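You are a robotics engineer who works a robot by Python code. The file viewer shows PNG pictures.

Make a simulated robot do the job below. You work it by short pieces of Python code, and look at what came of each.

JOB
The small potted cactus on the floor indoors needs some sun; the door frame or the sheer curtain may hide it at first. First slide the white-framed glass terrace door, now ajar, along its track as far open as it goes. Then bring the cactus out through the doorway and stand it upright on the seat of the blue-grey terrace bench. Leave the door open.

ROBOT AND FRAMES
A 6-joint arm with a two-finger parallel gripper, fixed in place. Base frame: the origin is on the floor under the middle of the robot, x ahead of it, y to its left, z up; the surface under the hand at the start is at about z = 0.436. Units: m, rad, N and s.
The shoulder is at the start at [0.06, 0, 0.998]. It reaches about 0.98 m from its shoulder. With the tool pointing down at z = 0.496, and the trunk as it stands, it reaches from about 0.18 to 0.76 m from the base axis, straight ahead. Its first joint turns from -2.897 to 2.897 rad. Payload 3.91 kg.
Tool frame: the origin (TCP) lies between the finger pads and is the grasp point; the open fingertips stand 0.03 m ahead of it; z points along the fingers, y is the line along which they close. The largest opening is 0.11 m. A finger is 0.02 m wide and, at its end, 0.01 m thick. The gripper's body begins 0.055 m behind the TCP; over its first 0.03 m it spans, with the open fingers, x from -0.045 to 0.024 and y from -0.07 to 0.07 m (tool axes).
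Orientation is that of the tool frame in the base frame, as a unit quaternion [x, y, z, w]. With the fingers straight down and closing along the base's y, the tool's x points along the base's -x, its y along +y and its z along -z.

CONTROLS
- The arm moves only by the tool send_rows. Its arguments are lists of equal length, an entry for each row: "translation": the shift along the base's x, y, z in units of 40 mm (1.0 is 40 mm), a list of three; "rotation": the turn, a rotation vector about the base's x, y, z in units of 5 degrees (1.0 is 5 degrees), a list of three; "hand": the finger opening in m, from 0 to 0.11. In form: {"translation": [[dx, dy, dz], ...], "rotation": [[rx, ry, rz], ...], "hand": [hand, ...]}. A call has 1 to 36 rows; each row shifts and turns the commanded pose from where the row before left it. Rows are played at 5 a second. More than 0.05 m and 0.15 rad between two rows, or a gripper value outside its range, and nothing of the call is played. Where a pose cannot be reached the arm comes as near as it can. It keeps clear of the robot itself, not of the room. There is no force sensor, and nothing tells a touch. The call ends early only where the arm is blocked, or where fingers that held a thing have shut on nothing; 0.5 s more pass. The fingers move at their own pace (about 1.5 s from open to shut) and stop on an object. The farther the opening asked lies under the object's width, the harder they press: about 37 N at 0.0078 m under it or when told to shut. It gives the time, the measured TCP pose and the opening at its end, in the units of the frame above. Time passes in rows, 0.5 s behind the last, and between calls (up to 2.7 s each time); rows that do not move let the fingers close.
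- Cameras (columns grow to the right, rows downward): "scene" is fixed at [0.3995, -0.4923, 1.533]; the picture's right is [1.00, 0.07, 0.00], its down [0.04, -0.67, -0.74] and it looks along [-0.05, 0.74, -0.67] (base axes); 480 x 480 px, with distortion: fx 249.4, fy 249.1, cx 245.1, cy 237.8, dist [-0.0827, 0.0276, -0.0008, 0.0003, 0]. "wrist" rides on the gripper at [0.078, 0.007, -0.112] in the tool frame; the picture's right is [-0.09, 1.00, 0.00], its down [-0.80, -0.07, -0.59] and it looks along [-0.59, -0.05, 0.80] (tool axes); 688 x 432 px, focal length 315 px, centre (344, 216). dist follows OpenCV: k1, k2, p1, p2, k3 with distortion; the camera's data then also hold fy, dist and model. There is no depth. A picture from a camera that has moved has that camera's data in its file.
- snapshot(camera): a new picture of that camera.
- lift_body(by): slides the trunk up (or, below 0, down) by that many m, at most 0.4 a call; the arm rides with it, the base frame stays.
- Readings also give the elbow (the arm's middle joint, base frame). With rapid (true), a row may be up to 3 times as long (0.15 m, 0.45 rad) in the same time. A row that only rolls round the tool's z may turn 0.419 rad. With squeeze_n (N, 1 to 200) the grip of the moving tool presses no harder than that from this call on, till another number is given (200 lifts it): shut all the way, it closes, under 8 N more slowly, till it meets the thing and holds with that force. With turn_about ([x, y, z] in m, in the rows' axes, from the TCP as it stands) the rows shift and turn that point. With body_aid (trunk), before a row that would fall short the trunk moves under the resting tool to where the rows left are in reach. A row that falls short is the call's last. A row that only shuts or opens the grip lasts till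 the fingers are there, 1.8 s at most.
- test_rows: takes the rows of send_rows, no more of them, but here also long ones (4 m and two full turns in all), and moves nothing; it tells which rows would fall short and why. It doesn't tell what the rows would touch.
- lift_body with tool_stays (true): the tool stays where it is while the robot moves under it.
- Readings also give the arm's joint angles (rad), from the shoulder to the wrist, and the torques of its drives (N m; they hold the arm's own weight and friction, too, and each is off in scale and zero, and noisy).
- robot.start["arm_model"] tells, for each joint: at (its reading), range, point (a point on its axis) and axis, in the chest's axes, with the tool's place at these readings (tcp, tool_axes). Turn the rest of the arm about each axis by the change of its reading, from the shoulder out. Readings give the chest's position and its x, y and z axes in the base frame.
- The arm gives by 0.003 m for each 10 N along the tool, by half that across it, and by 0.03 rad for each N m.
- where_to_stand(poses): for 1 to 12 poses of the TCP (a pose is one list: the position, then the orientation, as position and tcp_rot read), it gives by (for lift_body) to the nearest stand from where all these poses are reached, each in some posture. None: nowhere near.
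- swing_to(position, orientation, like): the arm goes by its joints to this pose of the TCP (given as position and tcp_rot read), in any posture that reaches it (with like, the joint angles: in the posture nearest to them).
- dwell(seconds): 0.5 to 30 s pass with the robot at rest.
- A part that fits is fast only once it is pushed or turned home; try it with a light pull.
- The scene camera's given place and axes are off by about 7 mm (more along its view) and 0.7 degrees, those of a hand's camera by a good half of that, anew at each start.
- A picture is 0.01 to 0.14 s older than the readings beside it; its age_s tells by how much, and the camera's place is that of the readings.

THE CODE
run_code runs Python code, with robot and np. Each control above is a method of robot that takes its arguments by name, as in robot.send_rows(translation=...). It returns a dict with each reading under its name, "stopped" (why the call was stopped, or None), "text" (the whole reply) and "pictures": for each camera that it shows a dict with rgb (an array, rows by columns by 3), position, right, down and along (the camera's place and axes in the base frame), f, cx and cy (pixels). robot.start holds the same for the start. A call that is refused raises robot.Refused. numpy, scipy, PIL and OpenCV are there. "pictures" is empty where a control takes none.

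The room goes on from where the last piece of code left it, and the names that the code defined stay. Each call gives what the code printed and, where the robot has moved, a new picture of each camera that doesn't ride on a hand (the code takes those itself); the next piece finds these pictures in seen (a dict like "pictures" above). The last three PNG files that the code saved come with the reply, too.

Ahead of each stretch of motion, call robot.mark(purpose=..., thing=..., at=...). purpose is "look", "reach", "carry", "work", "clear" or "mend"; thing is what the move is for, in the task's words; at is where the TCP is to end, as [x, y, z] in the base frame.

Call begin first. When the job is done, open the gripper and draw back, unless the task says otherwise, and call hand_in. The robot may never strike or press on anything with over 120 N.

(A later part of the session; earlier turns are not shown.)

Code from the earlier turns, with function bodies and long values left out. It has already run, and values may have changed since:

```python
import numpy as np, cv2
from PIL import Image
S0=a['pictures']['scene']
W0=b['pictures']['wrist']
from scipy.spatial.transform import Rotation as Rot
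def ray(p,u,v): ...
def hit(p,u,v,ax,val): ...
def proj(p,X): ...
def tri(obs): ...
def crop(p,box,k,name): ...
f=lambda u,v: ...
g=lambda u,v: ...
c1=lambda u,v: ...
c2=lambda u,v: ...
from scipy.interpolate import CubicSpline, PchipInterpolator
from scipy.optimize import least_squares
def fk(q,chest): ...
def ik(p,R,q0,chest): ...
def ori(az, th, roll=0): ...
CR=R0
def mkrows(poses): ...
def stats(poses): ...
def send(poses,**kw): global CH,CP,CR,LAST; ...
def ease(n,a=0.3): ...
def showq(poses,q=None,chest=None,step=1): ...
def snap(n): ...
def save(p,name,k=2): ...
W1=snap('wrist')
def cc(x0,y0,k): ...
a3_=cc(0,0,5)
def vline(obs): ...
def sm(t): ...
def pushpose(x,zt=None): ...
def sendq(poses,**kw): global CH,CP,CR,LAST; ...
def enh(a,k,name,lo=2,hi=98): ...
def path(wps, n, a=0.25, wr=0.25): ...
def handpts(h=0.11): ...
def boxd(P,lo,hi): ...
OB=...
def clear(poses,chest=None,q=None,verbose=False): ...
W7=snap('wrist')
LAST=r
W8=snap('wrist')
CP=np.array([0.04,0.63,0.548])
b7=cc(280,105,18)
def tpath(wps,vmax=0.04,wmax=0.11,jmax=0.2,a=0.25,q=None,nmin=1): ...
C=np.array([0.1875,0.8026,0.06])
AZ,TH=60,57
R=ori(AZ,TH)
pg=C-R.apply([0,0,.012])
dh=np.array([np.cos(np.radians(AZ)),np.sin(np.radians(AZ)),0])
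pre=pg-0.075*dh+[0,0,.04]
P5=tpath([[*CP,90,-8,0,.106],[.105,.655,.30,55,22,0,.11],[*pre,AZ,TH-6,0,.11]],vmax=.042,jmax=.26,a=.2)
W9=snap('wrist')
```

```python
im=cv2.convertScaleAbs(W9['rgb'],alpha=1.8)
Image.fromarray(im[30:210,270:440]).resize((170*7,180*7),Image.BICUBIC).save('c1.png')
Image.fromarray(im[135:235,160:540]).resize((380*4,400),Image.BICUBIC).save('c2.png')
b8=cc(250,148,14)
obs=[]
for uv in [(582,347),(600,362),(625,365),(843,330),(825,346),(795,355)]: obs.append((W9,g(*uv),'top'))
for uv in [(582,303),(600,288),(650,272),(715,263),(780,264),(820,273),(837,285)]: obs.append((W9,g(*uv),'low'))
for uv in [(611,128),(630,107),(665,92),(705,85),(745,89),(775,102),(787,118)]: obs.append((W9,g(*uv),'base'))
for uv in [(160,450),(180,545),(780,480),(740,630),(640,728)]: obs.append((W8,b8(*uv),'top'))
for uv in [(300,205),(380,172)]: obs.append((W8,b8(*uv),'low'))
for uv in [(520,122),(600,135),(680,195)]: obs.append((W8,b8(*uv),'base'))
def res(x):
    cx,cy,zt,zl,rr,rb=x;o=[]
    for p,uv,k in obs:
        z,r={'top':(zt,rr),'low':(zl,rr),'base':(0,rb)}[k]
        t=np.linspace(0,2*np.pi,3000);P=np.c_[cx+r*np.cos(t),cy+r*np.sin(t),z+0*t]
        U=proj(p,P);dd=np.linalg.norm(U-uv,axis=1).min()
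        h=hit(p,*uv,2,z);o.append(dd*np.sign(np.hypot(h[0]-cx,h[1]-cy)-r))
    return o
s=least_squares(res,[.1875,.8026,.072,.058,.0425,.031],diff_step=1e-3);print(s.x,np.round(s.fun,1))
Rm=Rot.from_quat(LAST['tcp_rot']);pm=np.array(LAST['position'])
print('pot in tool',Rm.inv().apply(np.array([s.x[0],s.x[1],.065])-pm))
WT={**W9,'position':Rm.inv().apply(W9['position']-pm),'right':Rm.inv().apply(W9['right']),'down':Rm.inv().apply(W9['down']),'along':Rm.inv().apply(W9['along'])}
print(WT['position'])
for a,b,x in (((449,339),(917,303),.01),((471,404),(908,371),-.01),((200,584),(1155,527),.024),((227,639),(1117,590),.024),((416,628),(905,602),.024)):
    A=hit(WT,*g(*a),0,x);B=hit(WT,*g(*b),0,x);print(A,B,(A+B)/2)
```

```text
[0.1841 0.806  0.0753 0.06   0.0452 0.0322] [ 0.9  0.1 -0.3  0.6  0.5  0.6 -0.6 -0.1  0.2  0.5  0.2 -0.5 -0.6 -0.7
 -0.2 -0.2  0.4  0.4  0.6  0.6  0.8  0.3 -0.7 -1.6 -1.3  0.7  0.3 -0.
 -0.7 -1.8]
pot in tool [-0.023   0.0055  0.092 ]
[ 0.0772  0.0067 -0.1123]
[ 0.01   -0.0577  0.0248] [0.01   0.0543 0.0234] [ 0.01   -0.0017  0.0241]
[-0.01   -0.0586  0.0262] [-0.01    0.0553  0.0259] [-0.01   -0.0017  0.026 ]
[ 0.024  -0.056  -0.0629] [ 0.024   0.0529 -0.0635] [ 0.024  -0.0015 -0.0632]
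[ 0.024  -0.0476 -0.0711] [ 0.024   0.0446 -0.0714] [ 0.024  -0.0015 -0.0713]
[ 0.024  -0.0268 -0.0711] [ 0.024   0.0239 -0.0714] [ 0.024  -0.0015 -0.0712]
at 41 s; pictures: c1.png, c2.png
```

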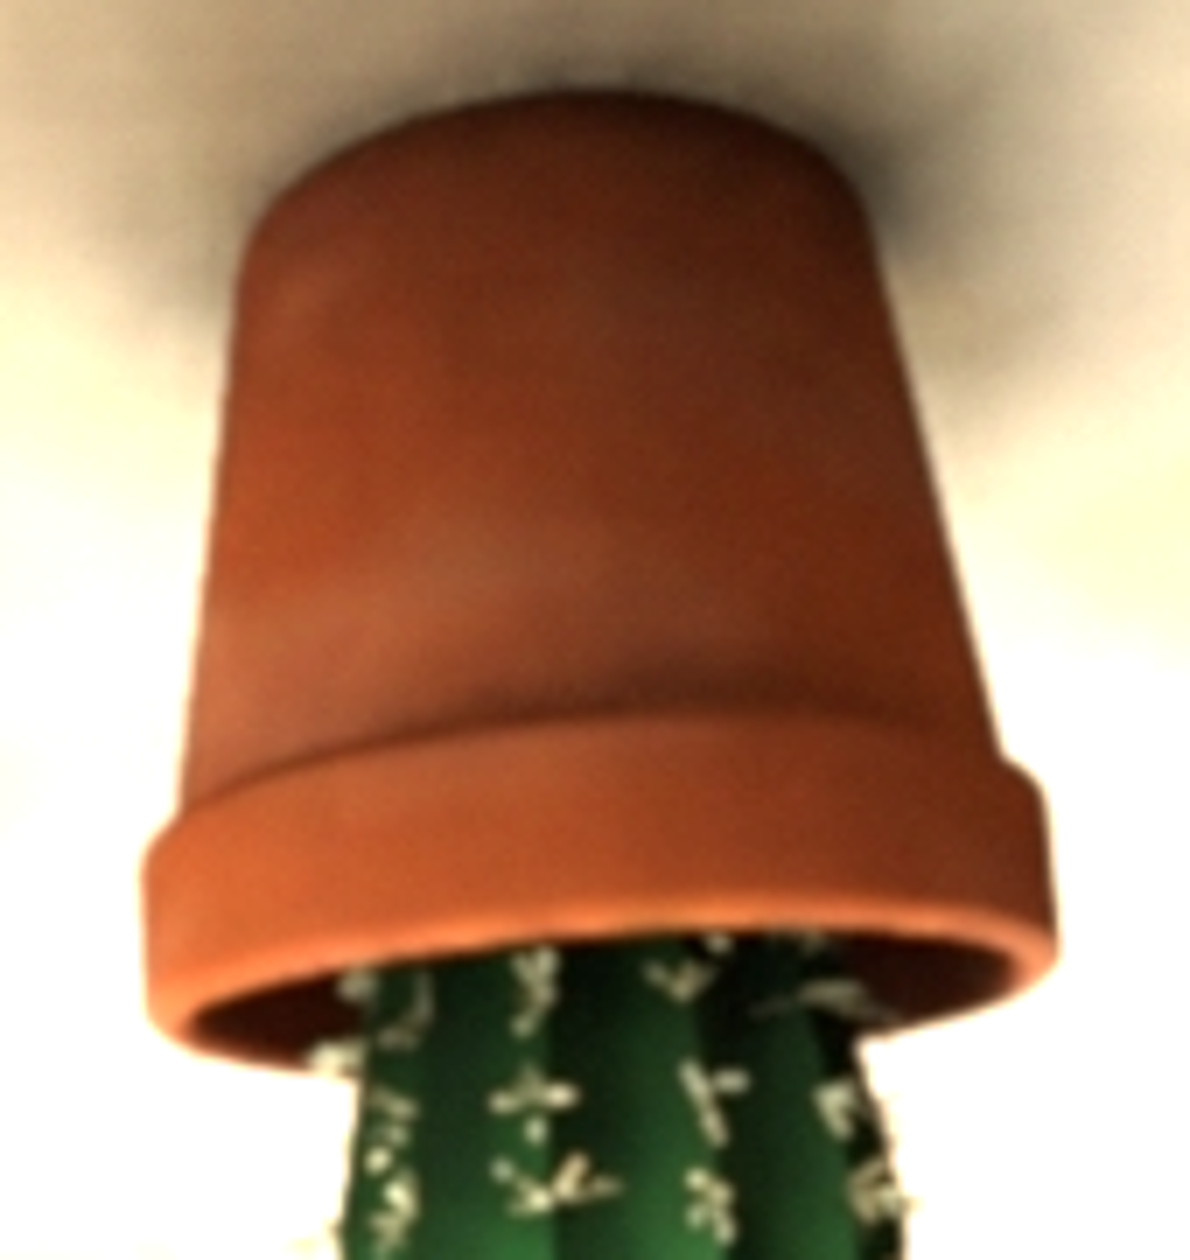

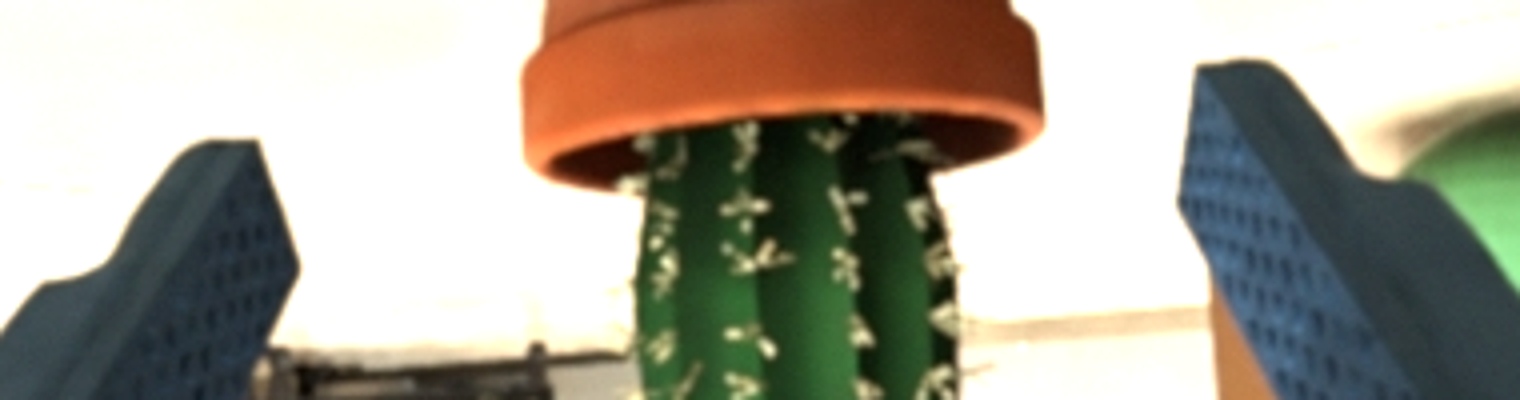

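```python
C=np.array([0.1828,0.8068,0.066])
R=ori(AZ,TH);pg=C-R.apply([0,0,.011])
mid=pg-0.035*dh+[0,0,.013]
P6=path([[*CP,AZ,TH-6,0,.11],[*mid,AZ,TH-2,0,.11],[*pg,AZ,TH,0,.11]],8,a=.4)
print(stats(P6));showq(P6,step=3);clear(P6);t=robot.test_rows(**mkrows(P6))['text'];print(t)
if t.startswith('every row'):
    robot.mark(purpose='reach',thing='potted cactus',at=pg.tolist())
    send(P6)
    W10=snap('wrist');Image.fromarray(cv2.convertScaleAbs(W10['rgb'],alpha=1.4)).resize((1376,864),Image.LANCZOS).save('w.png')
```

```text
(8, np.float64(0.014834595523049934), np.float64(0.020874803767677773))
0 [0.146 0.732 0.105] [-1.56  1.54  0.    1.15 -2.3   0.54  2.72] 0.0 el [0.06 0.4  0.55] wr [0.066 0.593 0.233]
3 [0.158 0.764 0.087] [-1.55  1.66  0.    0.93 -2.24  0.52  2.61] 0.0 el [0.07 0.39 0.5 ] wr [0.075 0.619 0.206]
6 [0.176 0.796 0.073] [-1.52  1.82  0.    0.6  -2.06  0.45  2.38] 0.0 el [0.08 0.38 0.44] wr [0.09  0.647 0.185]
7 [0.178 0.799 0.072] [-1.52  1.84  0.    0.56 -2.02  0.44  2.33] 0.0 el [0.08 0.37 0.43] wr [0.092 0.65  0.184]
{'jamb': (0.06, 'elbow', 0), 'wall': (0.079, 'elbow', 0), 'curt': (0.018, 'hand', 0), 'door': (0.717, 'elbow', 7), 'fixed': (0.782, 'elbow', 7), 'back': (0.229, 'upper', 7), 'seat': (0.227, 'elbow', 7), 'floor': (0.047, 'hand', 7), 'case': (0.171, 'hand', 2), 'sill': (0.185, 'hand', 0)}
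every row is in reach
time_s: 43.1
position: [0.1786, 0.799, 0.0713]
tcp_rot: [-0.439, 0.763, 0.237, 0.412]
gripper_width: 0.1087
joint angles: [-1.522, 1.841, 0.0, 0.564, -2.011, 0.44, 2.328]
joint torques: [0.36, -27.94, 0.28, -8.85, -0.33, 0.5, 0.09]
elbow: [0.0781, 0.3733, 0.4359]
joints allow a turn about the tool's z of: [0.698, -5.236]
trunk travel left (down, up): [-0.001, 0.609]
chest position: [-0.0005, -0.0011, 0.5761]
chest axes: [[1.0, 0.0, 0.0], [0.0, 1.0, -0.0001], [0.0, 0.0001, 1.0]]
stopped None err [ 0.0004  0.0002 -0.0007] [-0.0041  0.0023 -0.003 ]
at 43 s; pictures: scene, w.png
```

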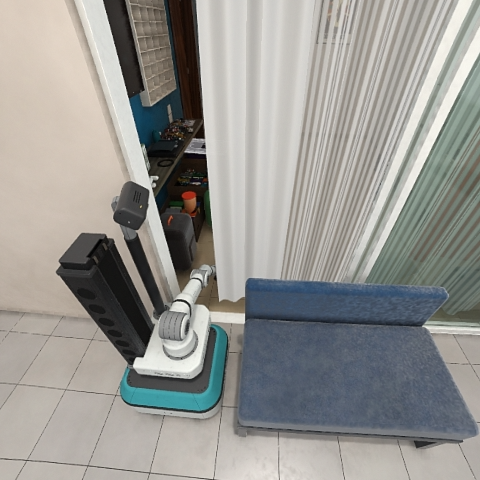

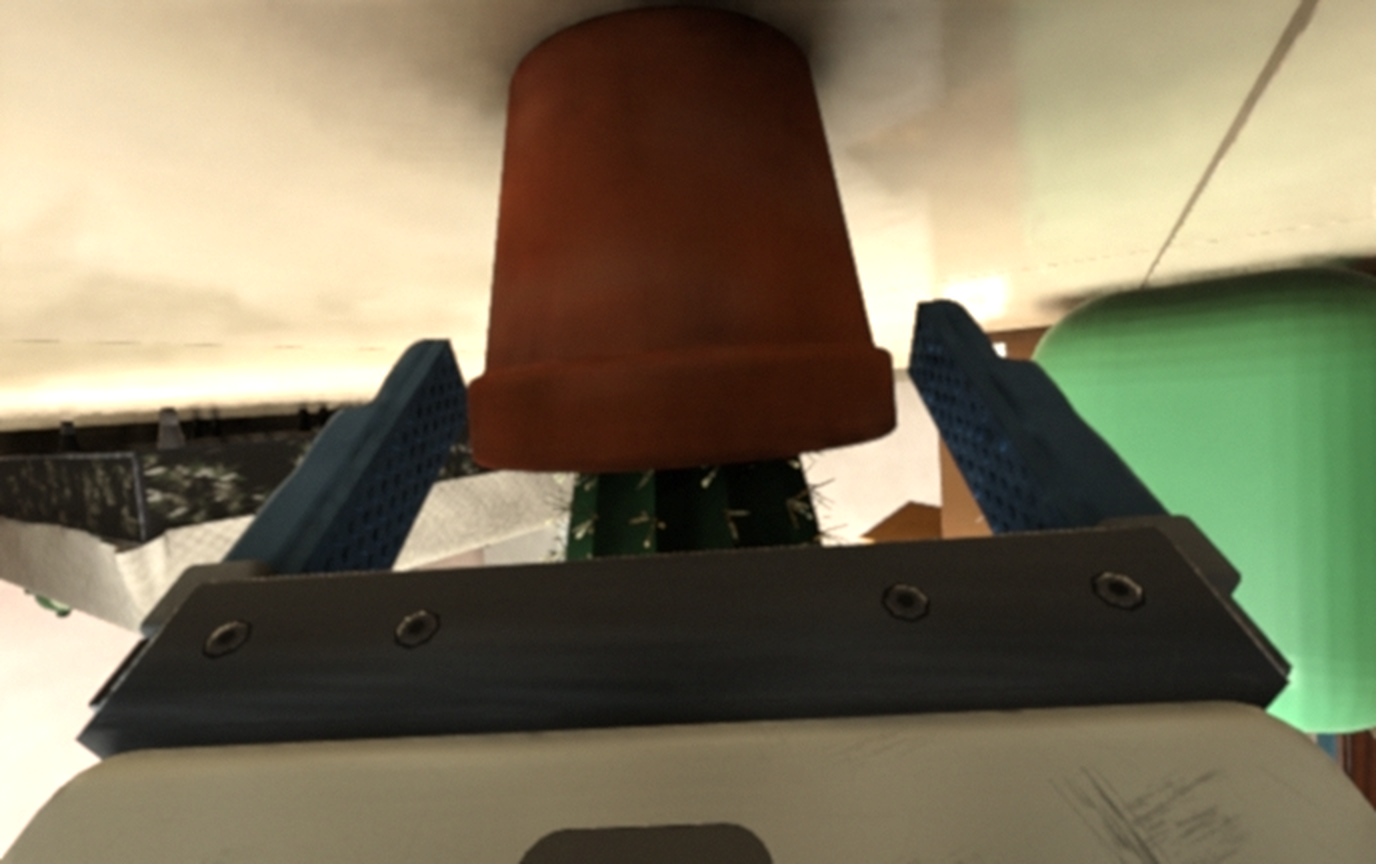

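```python
obs=[o for o in obs if o[0] is W9]
for uv in [(472,455),(520,470),(600,472),(700,466),(800,454),(870,441),(896,426)]: obs.append((W10,g(*uv),'top'))
for uv in [(469,384),(560,364),(680,350),(800,344),(890,352)]: obs.append((W10,g(*uv),'low'))
for uv in [(513,72),(545,40),(600,14),(660,5),(730,10),(780,29),(803,50)]: obs.append((W10,g(*uv),'base'))
s=least_squares(res,s.x,diff_step=1e-3);print(s.x,np.round(s.fun,1))
Rm=Rot.from_quat(LAST['tcp_rot']);pm=np.array(LAST['position'])
print('band centre in tool',Rm.inv().apply(np.array([s.x[0],s.x[1],(s.x[2]+s.x[3])/2])-pm))
# bench
print('back top',tri([(S0,*f(745,835)),(W1,*a3_(675,0))]))
print('seat FR',tri([(S0,*f(1436,1290)),(W0,*g(552,517))]),'seat BR',tri([(S0,*f(1278,982)),(W0,*g(752,500))]),'FL',tri([(S0,*f(714,1258)),(W0,*g(402,8))]))
P7=tpath([[*CP,AZ,TH,0,0],[.170,.785,.125,59,TH,0,0]],vmax=.025,a=.4)
showq(P7,step=2)
```

```text
[0.1817 0.8025 0.0763 0.0597 0.0451 0.032 ] [ 0.5 -0.4 -0.8 -0.8 -0.3  0.1 -1.9 -2.6 -2.5 -2.4 -2.7 -3.4 -2.  -2.1
 -3.4 -4.  -3.6 -3.5 -2.6 -0.8  4.6  0.3  2.   2.   0.9 -0.2  2.8  0.9
  1.4  3.1  2.6  0.3  0.8  0.6  2.   2.   2.1  1.9  1.8]
band centre in tool [ 0.0002 -0.0009  0.0057]
back top (array([0.3651, 0.2221, 0.6314]), [np.float64(0.0015), np.float64(0.0015)])
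seat FR (array([ 1.2377, -0.2792,  0.4383]), [np.float64(0.0006), np.float64(0.0006)]) seat BR (array([1.2532, 0.1375, 0.4111]), [np.float64(0.001), np.float64(0.001)]) FL (array([ 0.3573, -0.286 ,  0.4074]), [np.float64(0.0002), np.float64(0.0002)])
0 [0.177 0.797 0.079] [-1.52  1.8   0.    0.63 -2.07  0.45  2.39] 0.0 el [0.08 0.38 0.45] wr [0.091 0.648 0.191]
2 [0.171 0.787 0.116] [-1.53  1.65  0.    0.87 -2.18  0.51  2.54] 0.0 el [0.07 0.39 0.51] wr [0.083 0.64  0.228]
3 [0.17  0.785 0.125] [-1.54  1.62  0.    0.92 -2.2   0.53  2.56] 0.0 el [0.07 0.4  0.52] wr [0.081 0.638 0.237]
at 43 s; pictures: none, as the robot has not moved
```

```python
OB['curt']=([.16,.47,.03],[2,.53,3]);OB['curt2']=([.28,.47,.03],[2,.6,3]);OB['back']=([.355,.125,.3],[1.25,.23,.66])
_hp=handpts
tt=np.linspace(0,2*np.pi,12,endpoint=False)
POT=np.vstack([np.c_[C[0]+r*np.cos(tt),C[1]+r*np.sin(tt),z+0*tt] for r,z in((.032,0),(.045,.06),(.045,.075),(.033,.13),(.015,.16))])
POT=Rm.inv().apply(POT-pm)
def handpts(h): return np.vstack([_hp(.09),POT]) if h<.08 else _hp(h)
WP=[[*CP,AZ,TH,0,0],[.172,.79,.13,60,TH,0,0],[.125,.735,.38,64,TH,0,0],[.082,.60,.60,68,TH,0,0],[.08,.44,.73,66,TH,0,0],[.20,.355,.78,45,TH,0,0],[.42,.18,.78,5,TH,0,0],[.58,-.03,.68,-22,TH,0,0],[.62,-.08,.575,-27,TH,0,0],[.62,-.08,.528,-27,TH,0,0]]
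P7=tpath(WP,vmax=.044,jmax=.2,a=.15)
print(stats(P7));showq(P7,step=3);clear(P7[3:-1])
print(robot.test_rows(**mkrows(P7[1::2]+[P7[-1]]))['text'])
```

```text
(49, np.float64(0.0428041327212892), np.float64(0.09282058266745015))
0 [0.178 0.798 0.075] [-1.52  1.83  0.    0.58 -2.04  0.44  2.35] 0.0 el [0.08 0.38 0.44] wr [0.092 0.65  0.186]
3 [0.173 0.792 0.119] [-1.53  1.65  0.    0.86 -2.19  0.5   2.53] 0.0 el [0.08 0.39 0.51] wr [0.087 0.643 0.23 ]
6 [0.157 0.773 0.224] [-1.55  1.34  0.    1.25 -2.29  0.55  2.65] 0.0 el [0.07 0.4  0.63] wr [0.073 0.623 0.336]
9 [0.132 0.745 0.346] [-1.58  1.03  0.    1.54 -2.29  0.53  2.64] 0.0 el [0.06 0.36 0.75] wr [0.055 0.592 0.458]
12 [0.106 0.698 0.463] [-1.61  0.73  0.    1.78 -2.21  0.49  2.54] 0.0 el [0.05 0.29 0.85] wr [0.036 0.541 0.574]
15 [0.085 0.627 0.567] [-1.66  0.41  0.    1.99 -2.03  0.44  2.34] 0.0 el [0.04 0.19 0.93] wr [0.02  0.468 0.679]
18 [0.081 0.541 0.656] [-1.69  0.09  0.    2.16 -1.67  0.42  1.97] 0.0 el [0.05 0.07 0.97] wr [0.015 0.382 0.768]
21 [0.08  0.444 0.727] [-1.74 -0.23  0.    2.27 -1.23  0.51  1.53] 0.0 el [ 0.07 -0.05  0.97] wr [0.01  0.287 0.839]
24 [0.155 0.38  0.773] [-1.61 -0.4   0.    2.27 -1.02  0.67  1.33] 0.0 el [ 0.06 -0.12  0.96] wr [0.051 0.244 0.885]
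27 [0.245 0.322 0.78 ] [-1.36 -0.45  0.    2.29 -0.99  0.71  1.3 ] 0.0 el [ 0.03 -0.14  0.95] wr [0.107 0.219 0.892]
30 [0.331 0.258 0.78 ] [-1.06 -0.45  0.    2.29 -0.98  0.7   1.28] 0.0 el [-0.01 -0.12  0.95] wr [0.17  0.197 0.892]
33 [0.414 0.186 0.78 ] [-0.75 -0.39  0.    2.25 -0.99  0.64  1.27] 0.0 el [-0.03 -0.08  0.96] wr [0.243 0.168 0.892]
36 [0.488 0.097 0.761] [-0.43 -0.28  0.    2.22 -1.06  0.53  1.32] 0.0 el [-0.01 -0.03  0.97] wr [0.318 0.118 0.872]
39 [0.553 0.006 0.711] [-0.18 -0.1   0.    2.2  -1.34  0.42  1.61] 0.0 el [ 0.06 -0.    0.98] wr [0.39  0.059 0.822]
42 [ 0.604 -0.06   0.64 ] [-0.04  0.12  0.    2.17 -1.8   0.4   2.09] 0.0 el [0.15 0.   0.97] wr [0.448 0.013 0.751]
45 [ 0.62  -0.08   0.563] [ 0.    0.3   0.    2.19 -2.19  0.48  2.51] 0.0 el [ 0.21 -0.    0.95] wr [ 0.467 -0.002  0.675]
48 [ 0.62  -0.08   0.528] [ 0.    0.37  0.    2.22 -2.32  0.54  2.66] 0.0 el [ 0.24 -0.    0.93] wr [ 0.467 -0.002  0.64 ]
{'jamb': (0.045, 'fore', 17), 'wall': (0.06, 'fore', 18), 'curt': (0.015, 'hand', 16), 'door': (0.424, 'hand', 34), 'fixed': (0.449, 'hand', 35), 'back': (0.029, 'hand', 33), 'seat': (0.025, 'hand', 44), 'floor': (0.047, 'hand', 0), 'case': (0.159, 'hand', 7), 'sill': (0.238, 'hand', 0), 'curt2': (0.087, 'hand', 22)}
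would fall short: row 17, 18, 19, 20, 21, 22, 23, 24, 25 (row 17: the arm would meet the robot's body; short by 0.014 m and 0.035 rad; another posture of the arm reaches the last pose; with body_aid the robot looks for a place from which the rows are in reach)
at 43 s; pictures: scene
```

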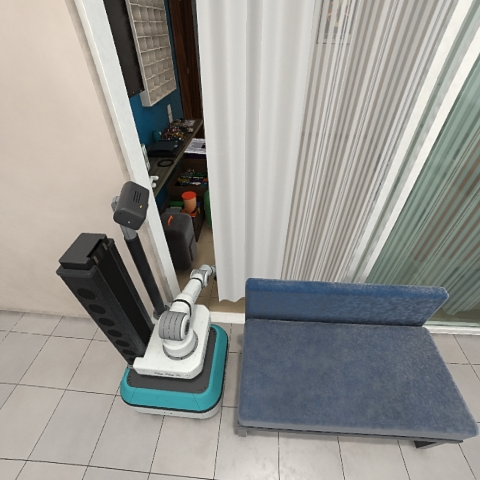

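```python
WP=[[*CP,AZ,TH,0,0],[.172,.79,.13,60,TH,0,0],[.12,.735,.38,64,TH,0,0],[.07,.60,.60,70,TH,0,0],[.07,.445,.72,69,TH,0,0],[.20,.375,.775,50,TH,0,0],[.42,.32,.795,19,TH,0,0],[.575,.13,.78,-5,TH,0,0],[.63,-.04,.68,-24,TH,0,0],[.635,-.08,.575,-28,TH,0,0],[.635,-.08,.528,-28,TH,0,0]]
P7=tpath(WP,vmax=.046,jmax=.2,a=.15)
print(stats(P7));showq(P7,step=3);clear(P7[3:-1])
print(robot.test_rows(**mkrows(P7[1::2]+[P7[-1]]))['text'])
```

```text
(50, np.float64(0.04462121986724904), np.float64(0.09105243746036415))
0 [0.178 0.798 0.075] [-1.52  1.83  0.    0.58 -2.04  0.44  2.35] 0.0 el [0.08 0.38 0.44] wr [0.092 0.65  0.186]
3 [0.174 0.792 0.118] [-1.53  1.65  0.    0.85 -2.19  0.5   2.53] 0.0 el [0.08 0.39 0.51] wr [0.087 0.643 0.23 ]
6 [0.155 0.773 0.226] [-1.55  1.34  0.    1.25 -2.29  0.55  2.65] 0.0 el [0.07 0.4  0.63] wr [0.071 0.623 0.337]
9 [0.126 0.744 0.353] [-1.59  1.01  0.    1.56 -2.28  0.54  2.63] 0.0 el [0.05 0.36 0.76] wr [0.049 0.59  0.464]
12 [0.095 0.693 0.472] [-1.63  0.7   0.    1.8  -2.21  0.49  2.53] 0.0 el [0.04 0.28 0.86] wr [0.027 0.535 0.584]
15 [0.071 0.618 0.579] [-1.67  0.37  0.    2.02 -2.02  0.42  2.32] 0.0 el [0.04 0.18 0.94] wr [0.012 0.457 0.691]
18 [0.07  0.522 0.665] [-1.71  0.03  0.    2.2  -1.64  0.41  1.92] 0.0 el [0.05 0.05 0.97] wr [0.01  0.361 0.777]
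21 [0.079 0.427 0.735] [-1.74 -0.29  0.    2.3  -1.17  0.51  1.45] 0.0 el [ 0.07 -0.08  0.97] wr [0.013 0.268 0.846]
24 [0.181 0.381 0.771] [-1.5  -0.39  0.    2.27 -0.99  0.58  1.24] 0.0 el [ 0.05 -0.12  0.96] wr [0.077 0.245 0.883]
27 [0.291 0.353 0.787] [-1.21 -0.34  0.    2.2  -0.94  0.58  1.18] 0.0 el [ 0.02 -0.09  0.97] wr [0.154 0.249 0.899]
30 [0.402 0.328 0.795] [-0.97 -0.2   0.    2.06 -0.96  0.6   1.22] 0.0 el [ 0.03 -0.04  0.98] wr [0.242 0.264 0.906]
33 [0.498 0.253 0.792] [-0.71 -0.12  0.    2.   -0.97  0.58  1.22] 0.0 el [ 0.05 -0.01  0.98] wr [0.327 0.229 0.904]
36 [0.568 0.145 0.782] [-0.43 -0.07  0.    1.97 -0.96  0.5   1.18] 0.0 el [0.07 0.   0.98] wr [0.396 0.155 0.894]
39 [0.611 0.033 0.742] [-0.21  0.02  0.    1.99 -1.14  0.45  1.38] 0.0 el [0.1  0.01 0.98] wr [0.446 0.081 0.854]
42 [ 0.631 -0.049  0.667] [-0.06  0.15  0.    2.06 -1.56  0.41  1.85] 0.0 el [0.15 0.   0.97] wr [0.475 0.024 0.779]
45 [ 0.635 -0.079  0.586] [-0.01  0.29  0.    2.13 -2.02  0.46  2.35] 0.0 el [ 0.21 -0.    0.95] wr [0.483 0.001 0.698]
48 [ 0.635 -0.08   0.532] [-0.    0.39  0.    2.16 -2.24  0.53  2.6 ] 0.0 el [ 0.25 -0.    0.93] wr [0.483 0.001 0.644]
49 [ 0.635 -0.08   0.528] [-0.    0.4   0.    2.17 -2.26  0.54  2.62] 0.0 el [ 0.25 -0.    0.93] wr [0.483 0.001 0.64 ]
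{'jamb': (0.041, 'fore', 15), 'wall': (0.058, 'elbow', 9), 'curt': (0.025, 'hand', 20), 'door': (0.334, 'hand', 33), 'fixed': (0.369, 'hand', 34), 'back': (0.039, 'hand', 35), 'seat': (0.025, 'hand', 45), 'floor': (0.047, 'hand', 0), 'case': (0.154, 'hand', 8), 'sill': (0.238, 'hand', 0), 'curt2': (0.053, 'hand', 24)}
every row is in reach
at 43 s; pictures: scene
```

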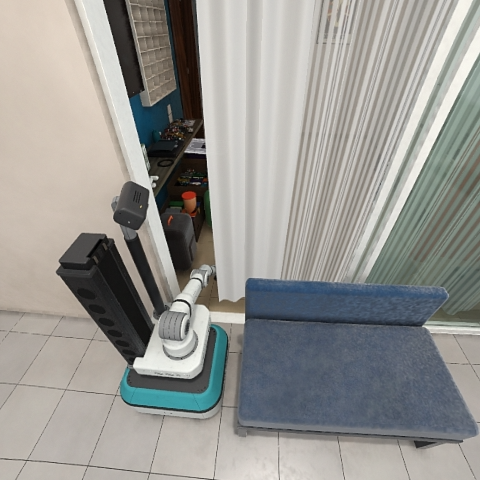

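```python
r=send([(CP,CR,0.0)],squeeze_n=28)
W11=snap('wrist');Image.fromarray(cv2.convertScaleAbs(W11['rgb'],alpha=1.4)).resize((1376,864),Image.LANCZOS).save('w.png')
ZG=r['position'][2];RG=Rot.from_quat(r['tcp_rot'])
```

```text
time_s: 44.4
position: [0.1785, 0.7989, 0.0711]
tcp_rot: [-0.438, 0.762, 0.239, 0.413]
gripper_width: 0.089
joint angles: [-1.522, 1.841, 0.0, 0.567, -2.033, 0.442, 2.351]
joint torques: [0.19, -27.79, 0.36, -8.64, -0.37, 0.51, 0.06]
elbow: [0.0773, 0.3739, 0.4314]
joints allow a turn about the tool's z of: [0.698, -5.236]
trunk travel left (down, up): [-0.001, 0.609]
chest position: [-0.0005, -0.0012, 0.5761]
chest axes: [[1.0, 0.0, 0.0], [0.0, 1.0, -0.0001], [0.0, 0.0001, 1.0]]
stopped None err [ 0.0003  0.0001 -0.0009] [ 0.0012  0.0022 -0.0025]
at 44 s; pictures: scene, w.png
```

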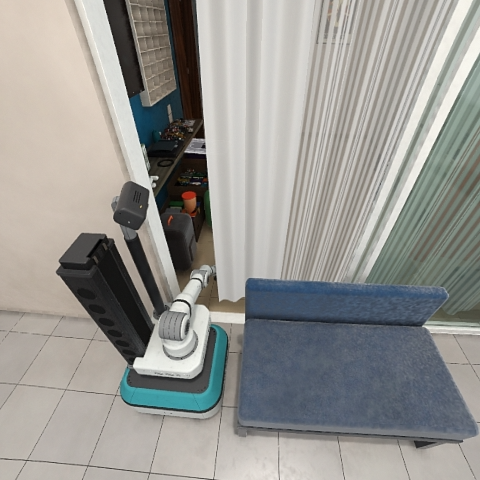

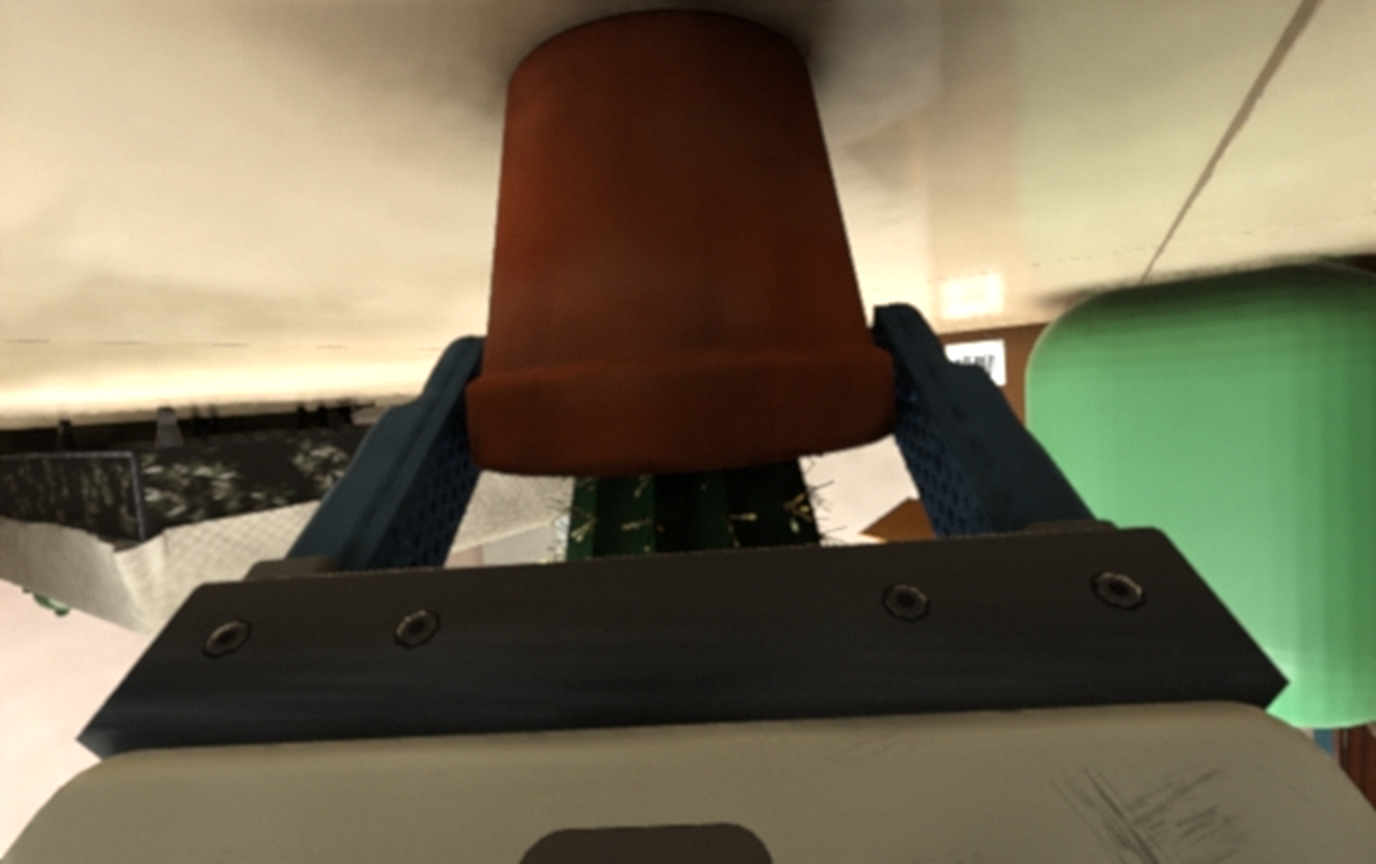

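```python
L1=[.15,.768,.25,61.5,TH,0,0]
P8=tpath([[*CP,AZ,TH,0,0],[.172,.79,.13,60,TH,0,0],L1],vmax=.04,a=.35)
print(stats(P8))
robot.mark(purpose='carry',thing='potted cactus',at=[.635,-.08,.507])
send(P8)
W12=snap('wrist');Image.fromarray(cv2.convertScaleAbs(W12['rgb'],alpha=1.4)).resize((1376,864),Image.LANCZOS).save('w.png')
WP2=[L1,[.12,.735,.38,64,TH,0,0],[.07,.60,.60,70,TH,0,0],[.07,.445,.72,69,TH,0,0],[.20,.372,.775,50,TH,0,0],[.42,.315,.795,19,TH,0,0],[.575,.13,.78,-5,TH,0,0],[.627,-.035,.69,-23,TH,0,0],[.635,-.075,.62,-27,TH,0,0]]
P9=tpath(WP2,vmax=.049,wmax=.14,jmax=.25,a=.1)
print(stats(P9));clear(P9)
```

```text
(8, np.float64(0.03313884811675546), np.float64(0.008475680242594636))
time_s: 46.4
position: [0.1492, 0.7677, 0.2487]
tcp_rot: [-0.449, 0.756, 0.242, 0.411]
gripper_width: 0.0889
joint angles: [-1.56, 1.272, 0.0, 1.323, -2.293, 0.557, 2.656]
joint torques: [0.88, -30.95, 0.46, -8.91, -0.45, 1.54, 0.14]
elbow: [0.0634, 0.3904, 0.6586]
joints allow a turn about the tool's z of: [0.349, -5.585]
trunk travel left (down, up): [-0.001, 0.609]
chest position: [-0.0005, -0.001, 0.576]
chest axes: [[1.0, 0.0, 0.0], [0.0, 1.0, -0.0005], [0.0, 0.0005, 1.0]]
stopped None err [-0.0008 -0.0003 -0.0013] [-0.0022 -0.0024 -0.0032]
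(36, np.float64(0.04776803909789534), np.float64(0.10393251794604913))
{'jamb': (0.041, 'fore', 11), 'wall': (0.058, 'elbow', 5), 'curt': (0.026, 'hand', 15), 'door': (0.335, 'hand', 27), 'fixed': (0.37, 'hand', 27), 'back': (0.041, 'hand', 28), 'seat': (0.113, 'hand', 35), 'floor': (0.189, 'hand', 0), 'case': (0.153, 'hand', 5), 'sill': (0.298, 'hand', 0), 'curt2': (0.058, 'hand', 19)}
at 46 s; pictures: scene, w.png
```

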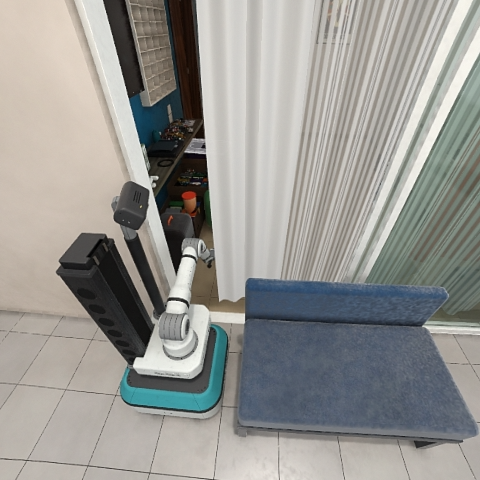

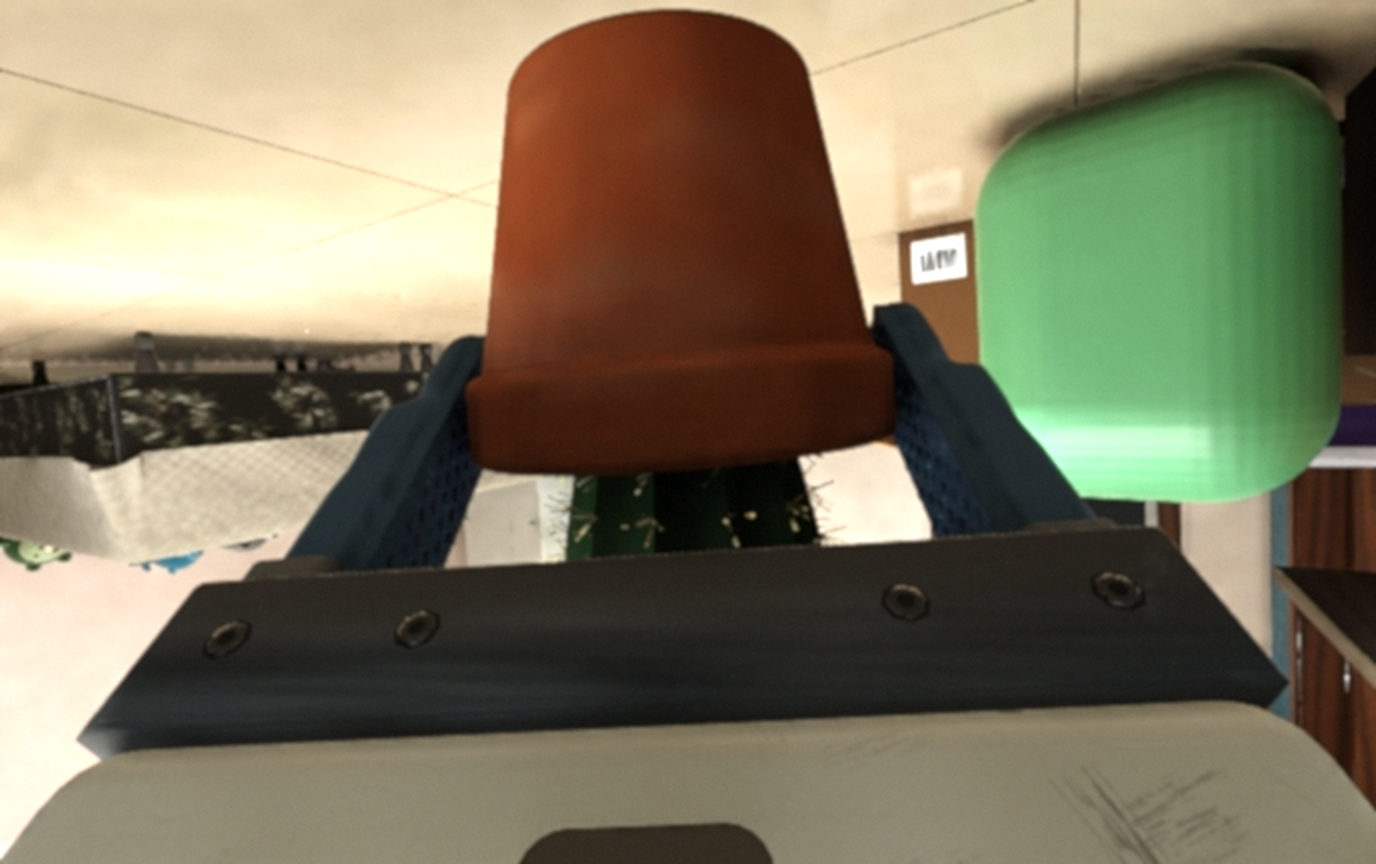

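```python
t=robot.test_rows(**mkrows(P9))['text'];print(t)
if t.startswith('every row'):
    robot.mark(purpose='carry',thing='potted cactus',at=[.635,-.08,.507])
    send(P9)
    W13=snap('wrist');S13=snap('scene');save(W13,'w.png');save(S13,'s.png',3)
```

```text
every row is in reach
time_s: 54.0
position: [0.6342, -0.0743, 0.6184]
tcp_rot: [0.205, 0.855, -0.11, 0.463]
gripper_width: 0.0889
joint angles: [-0.007, 0.227, 0.0, 2.101, -1.866, 0.414, 2.166]
joint torques: [0.24, -17.15, 0.39, -11.18, -0.58, 0.81, 0.04]
elbow: [0.1846, 0.0023, 0.9541]
joints allow a turn about the tool's z of: [0.873, -5.061]
trunk travel left (down, up): [-0.001, 0.609]
chest position: [-0.0003, -0.0012, 0.5761]
chest axes: [[1.0, 0.0, -0.0004], [0.0, 1.0, 0.0], [0.0004, 0.0, 1.0]]
stopped None err [-0.0008  0.0007 -0.0016] [0.0027 0.0016 0.0015]
at 54 s; pictures: scene, w.png, s.png
```

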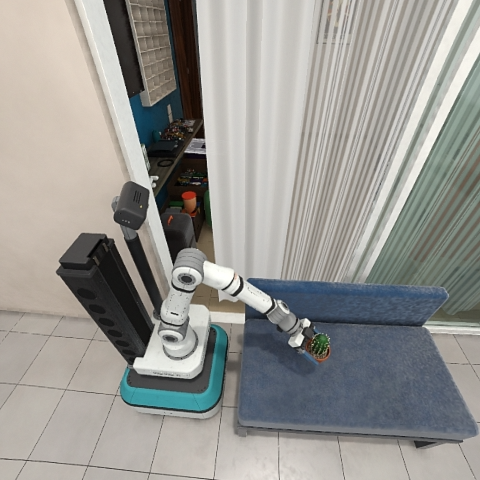

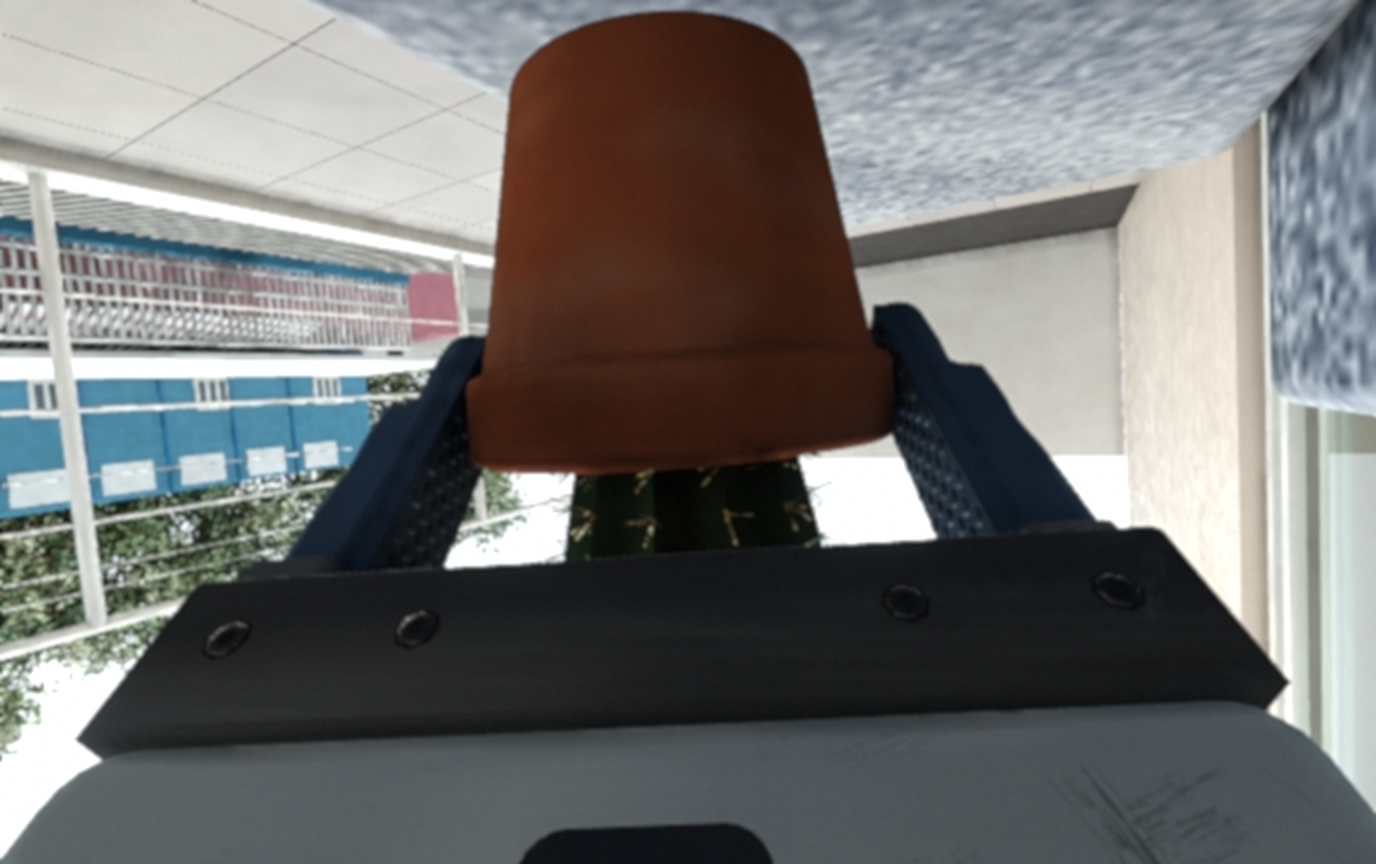

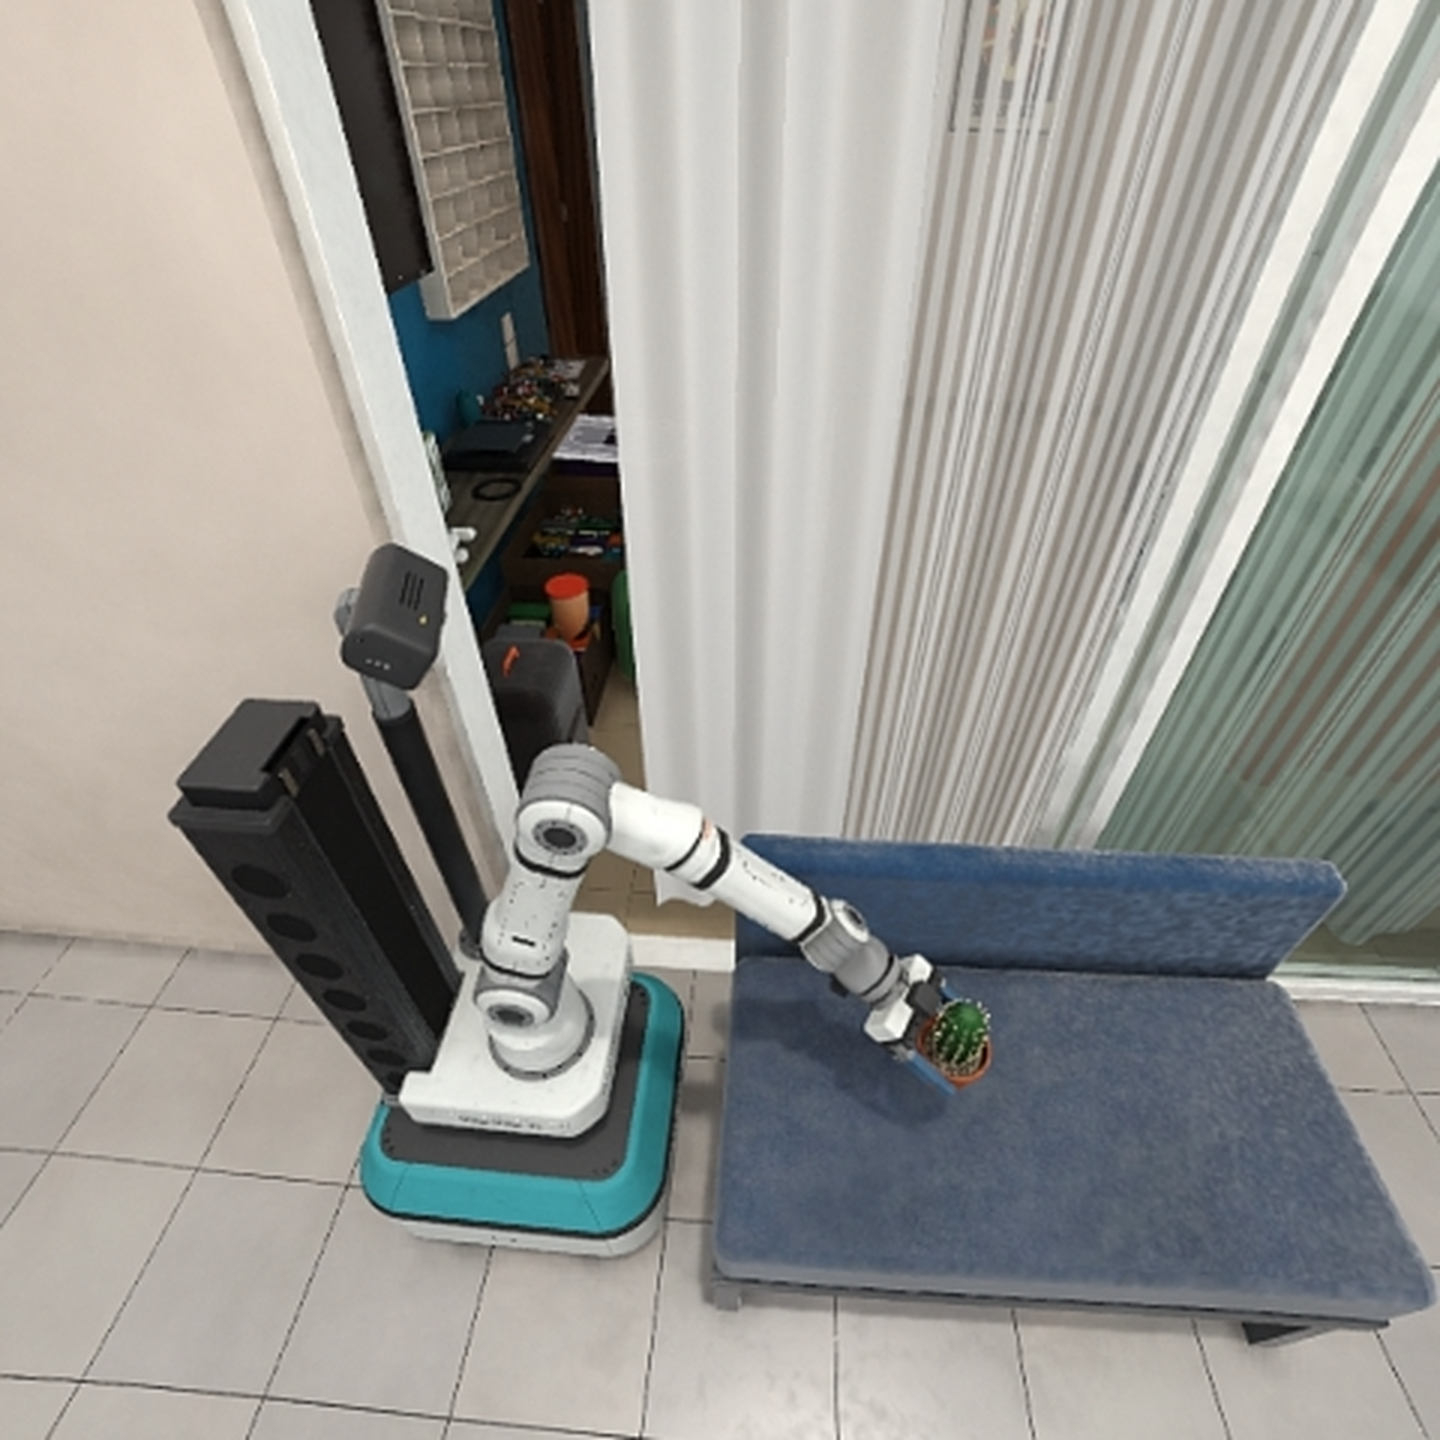

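```python
def plane(p,a,b):
    o,r1=ray(p,*a);_,r2=ray(p,*b);n=np.cross(r1,r2);return o,n/np.linalg.norm(n)
def rp(p,uv,pl):
    o,r=ray(p,*uv);return o+r*((pl[0]-o)@pl[1])/(r@pl[1])
pl=plane(W0,g(428,117),g(540,480))
for uv in [(345,12),(400,45),(490,88)]: print('front',rp(W13,g(*uv),pl))
pl=plane(W0,g(570,516),g(740,505))
for uv in [(870,220),(1000,196),(1150,168)]: print('end',rp(W13,g(*uv),pl))
print(Rot.from_quat(LAST['tcp_rot']).apply(RG.inv().apply([0,0,1])))
```

```text
front [ 0.7131 -0.2902  0.4184]
front [ 0.741  -0.2886  0.4221]
front [ 0.8018 -0.289   0.4206]
end [ 1.243  -0.1715  0.4326]
end [ 1.2407 -0.0416  0.4353]
end [1.2388 0.0807 0.4376]
[ 0.0026 -0.0005  1.    ]
at 54 s; pictures: none, as the robot has not moved
```

```python
zs=[.612,.594,.572,.551,.534,.522,.515,.5105,.508,.5068]
P10=[(np.array([.635,-.075,z]),ori(-27-1.0*(.62-z)/.113,TH),0.0) for z in zs]
t=robot.test_rows(**mkrows(P10))['text'];print(t)
if t.startswith('every row'):
    robot.mark(purpose='carry',thing='potted cactus',at=[.635,-.075,.507])
    send(P10)
    W14=snap('wrist');S14=snap('scene');save(W14,'w.png');crop(S14,(250,300,370,420),8,'s.png')
```

```text
every row is in reach
time_s: 56.2
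position: [0.6346, -0.076, 0.5099]
tcp_rot: [0.212, 0.852, -0.116, 0.465]
gripper_width: 0.0889
joint angles: [-0.014, 0.442, 0.0, 2.175, -2.309, 0.578, 2.684]
joint torques: [0.77, -12.8, 0.64, -3.91, 0.29, -0.18, 0.19]
elbow: [0.2672, 0.0016, 0.9224]
joints allow a turn about the tool's z of: [0.349, -5.585]
trunk travel left (down, up): [-0.001, 0.609]
chest position: [-0.0006, -0.0011, 0.5762]
chest axes: [[1.0, 0.0, 0.0002], [0.0, 1.0, -0.0001], [-0.0002, 0.0001, 1.0]]
stopped None err [-0.0004 -0.001   0.0031] [-0.0025 -0.0037  0.0007]
at 56 s; pictures: scene, w.png, s.png
```

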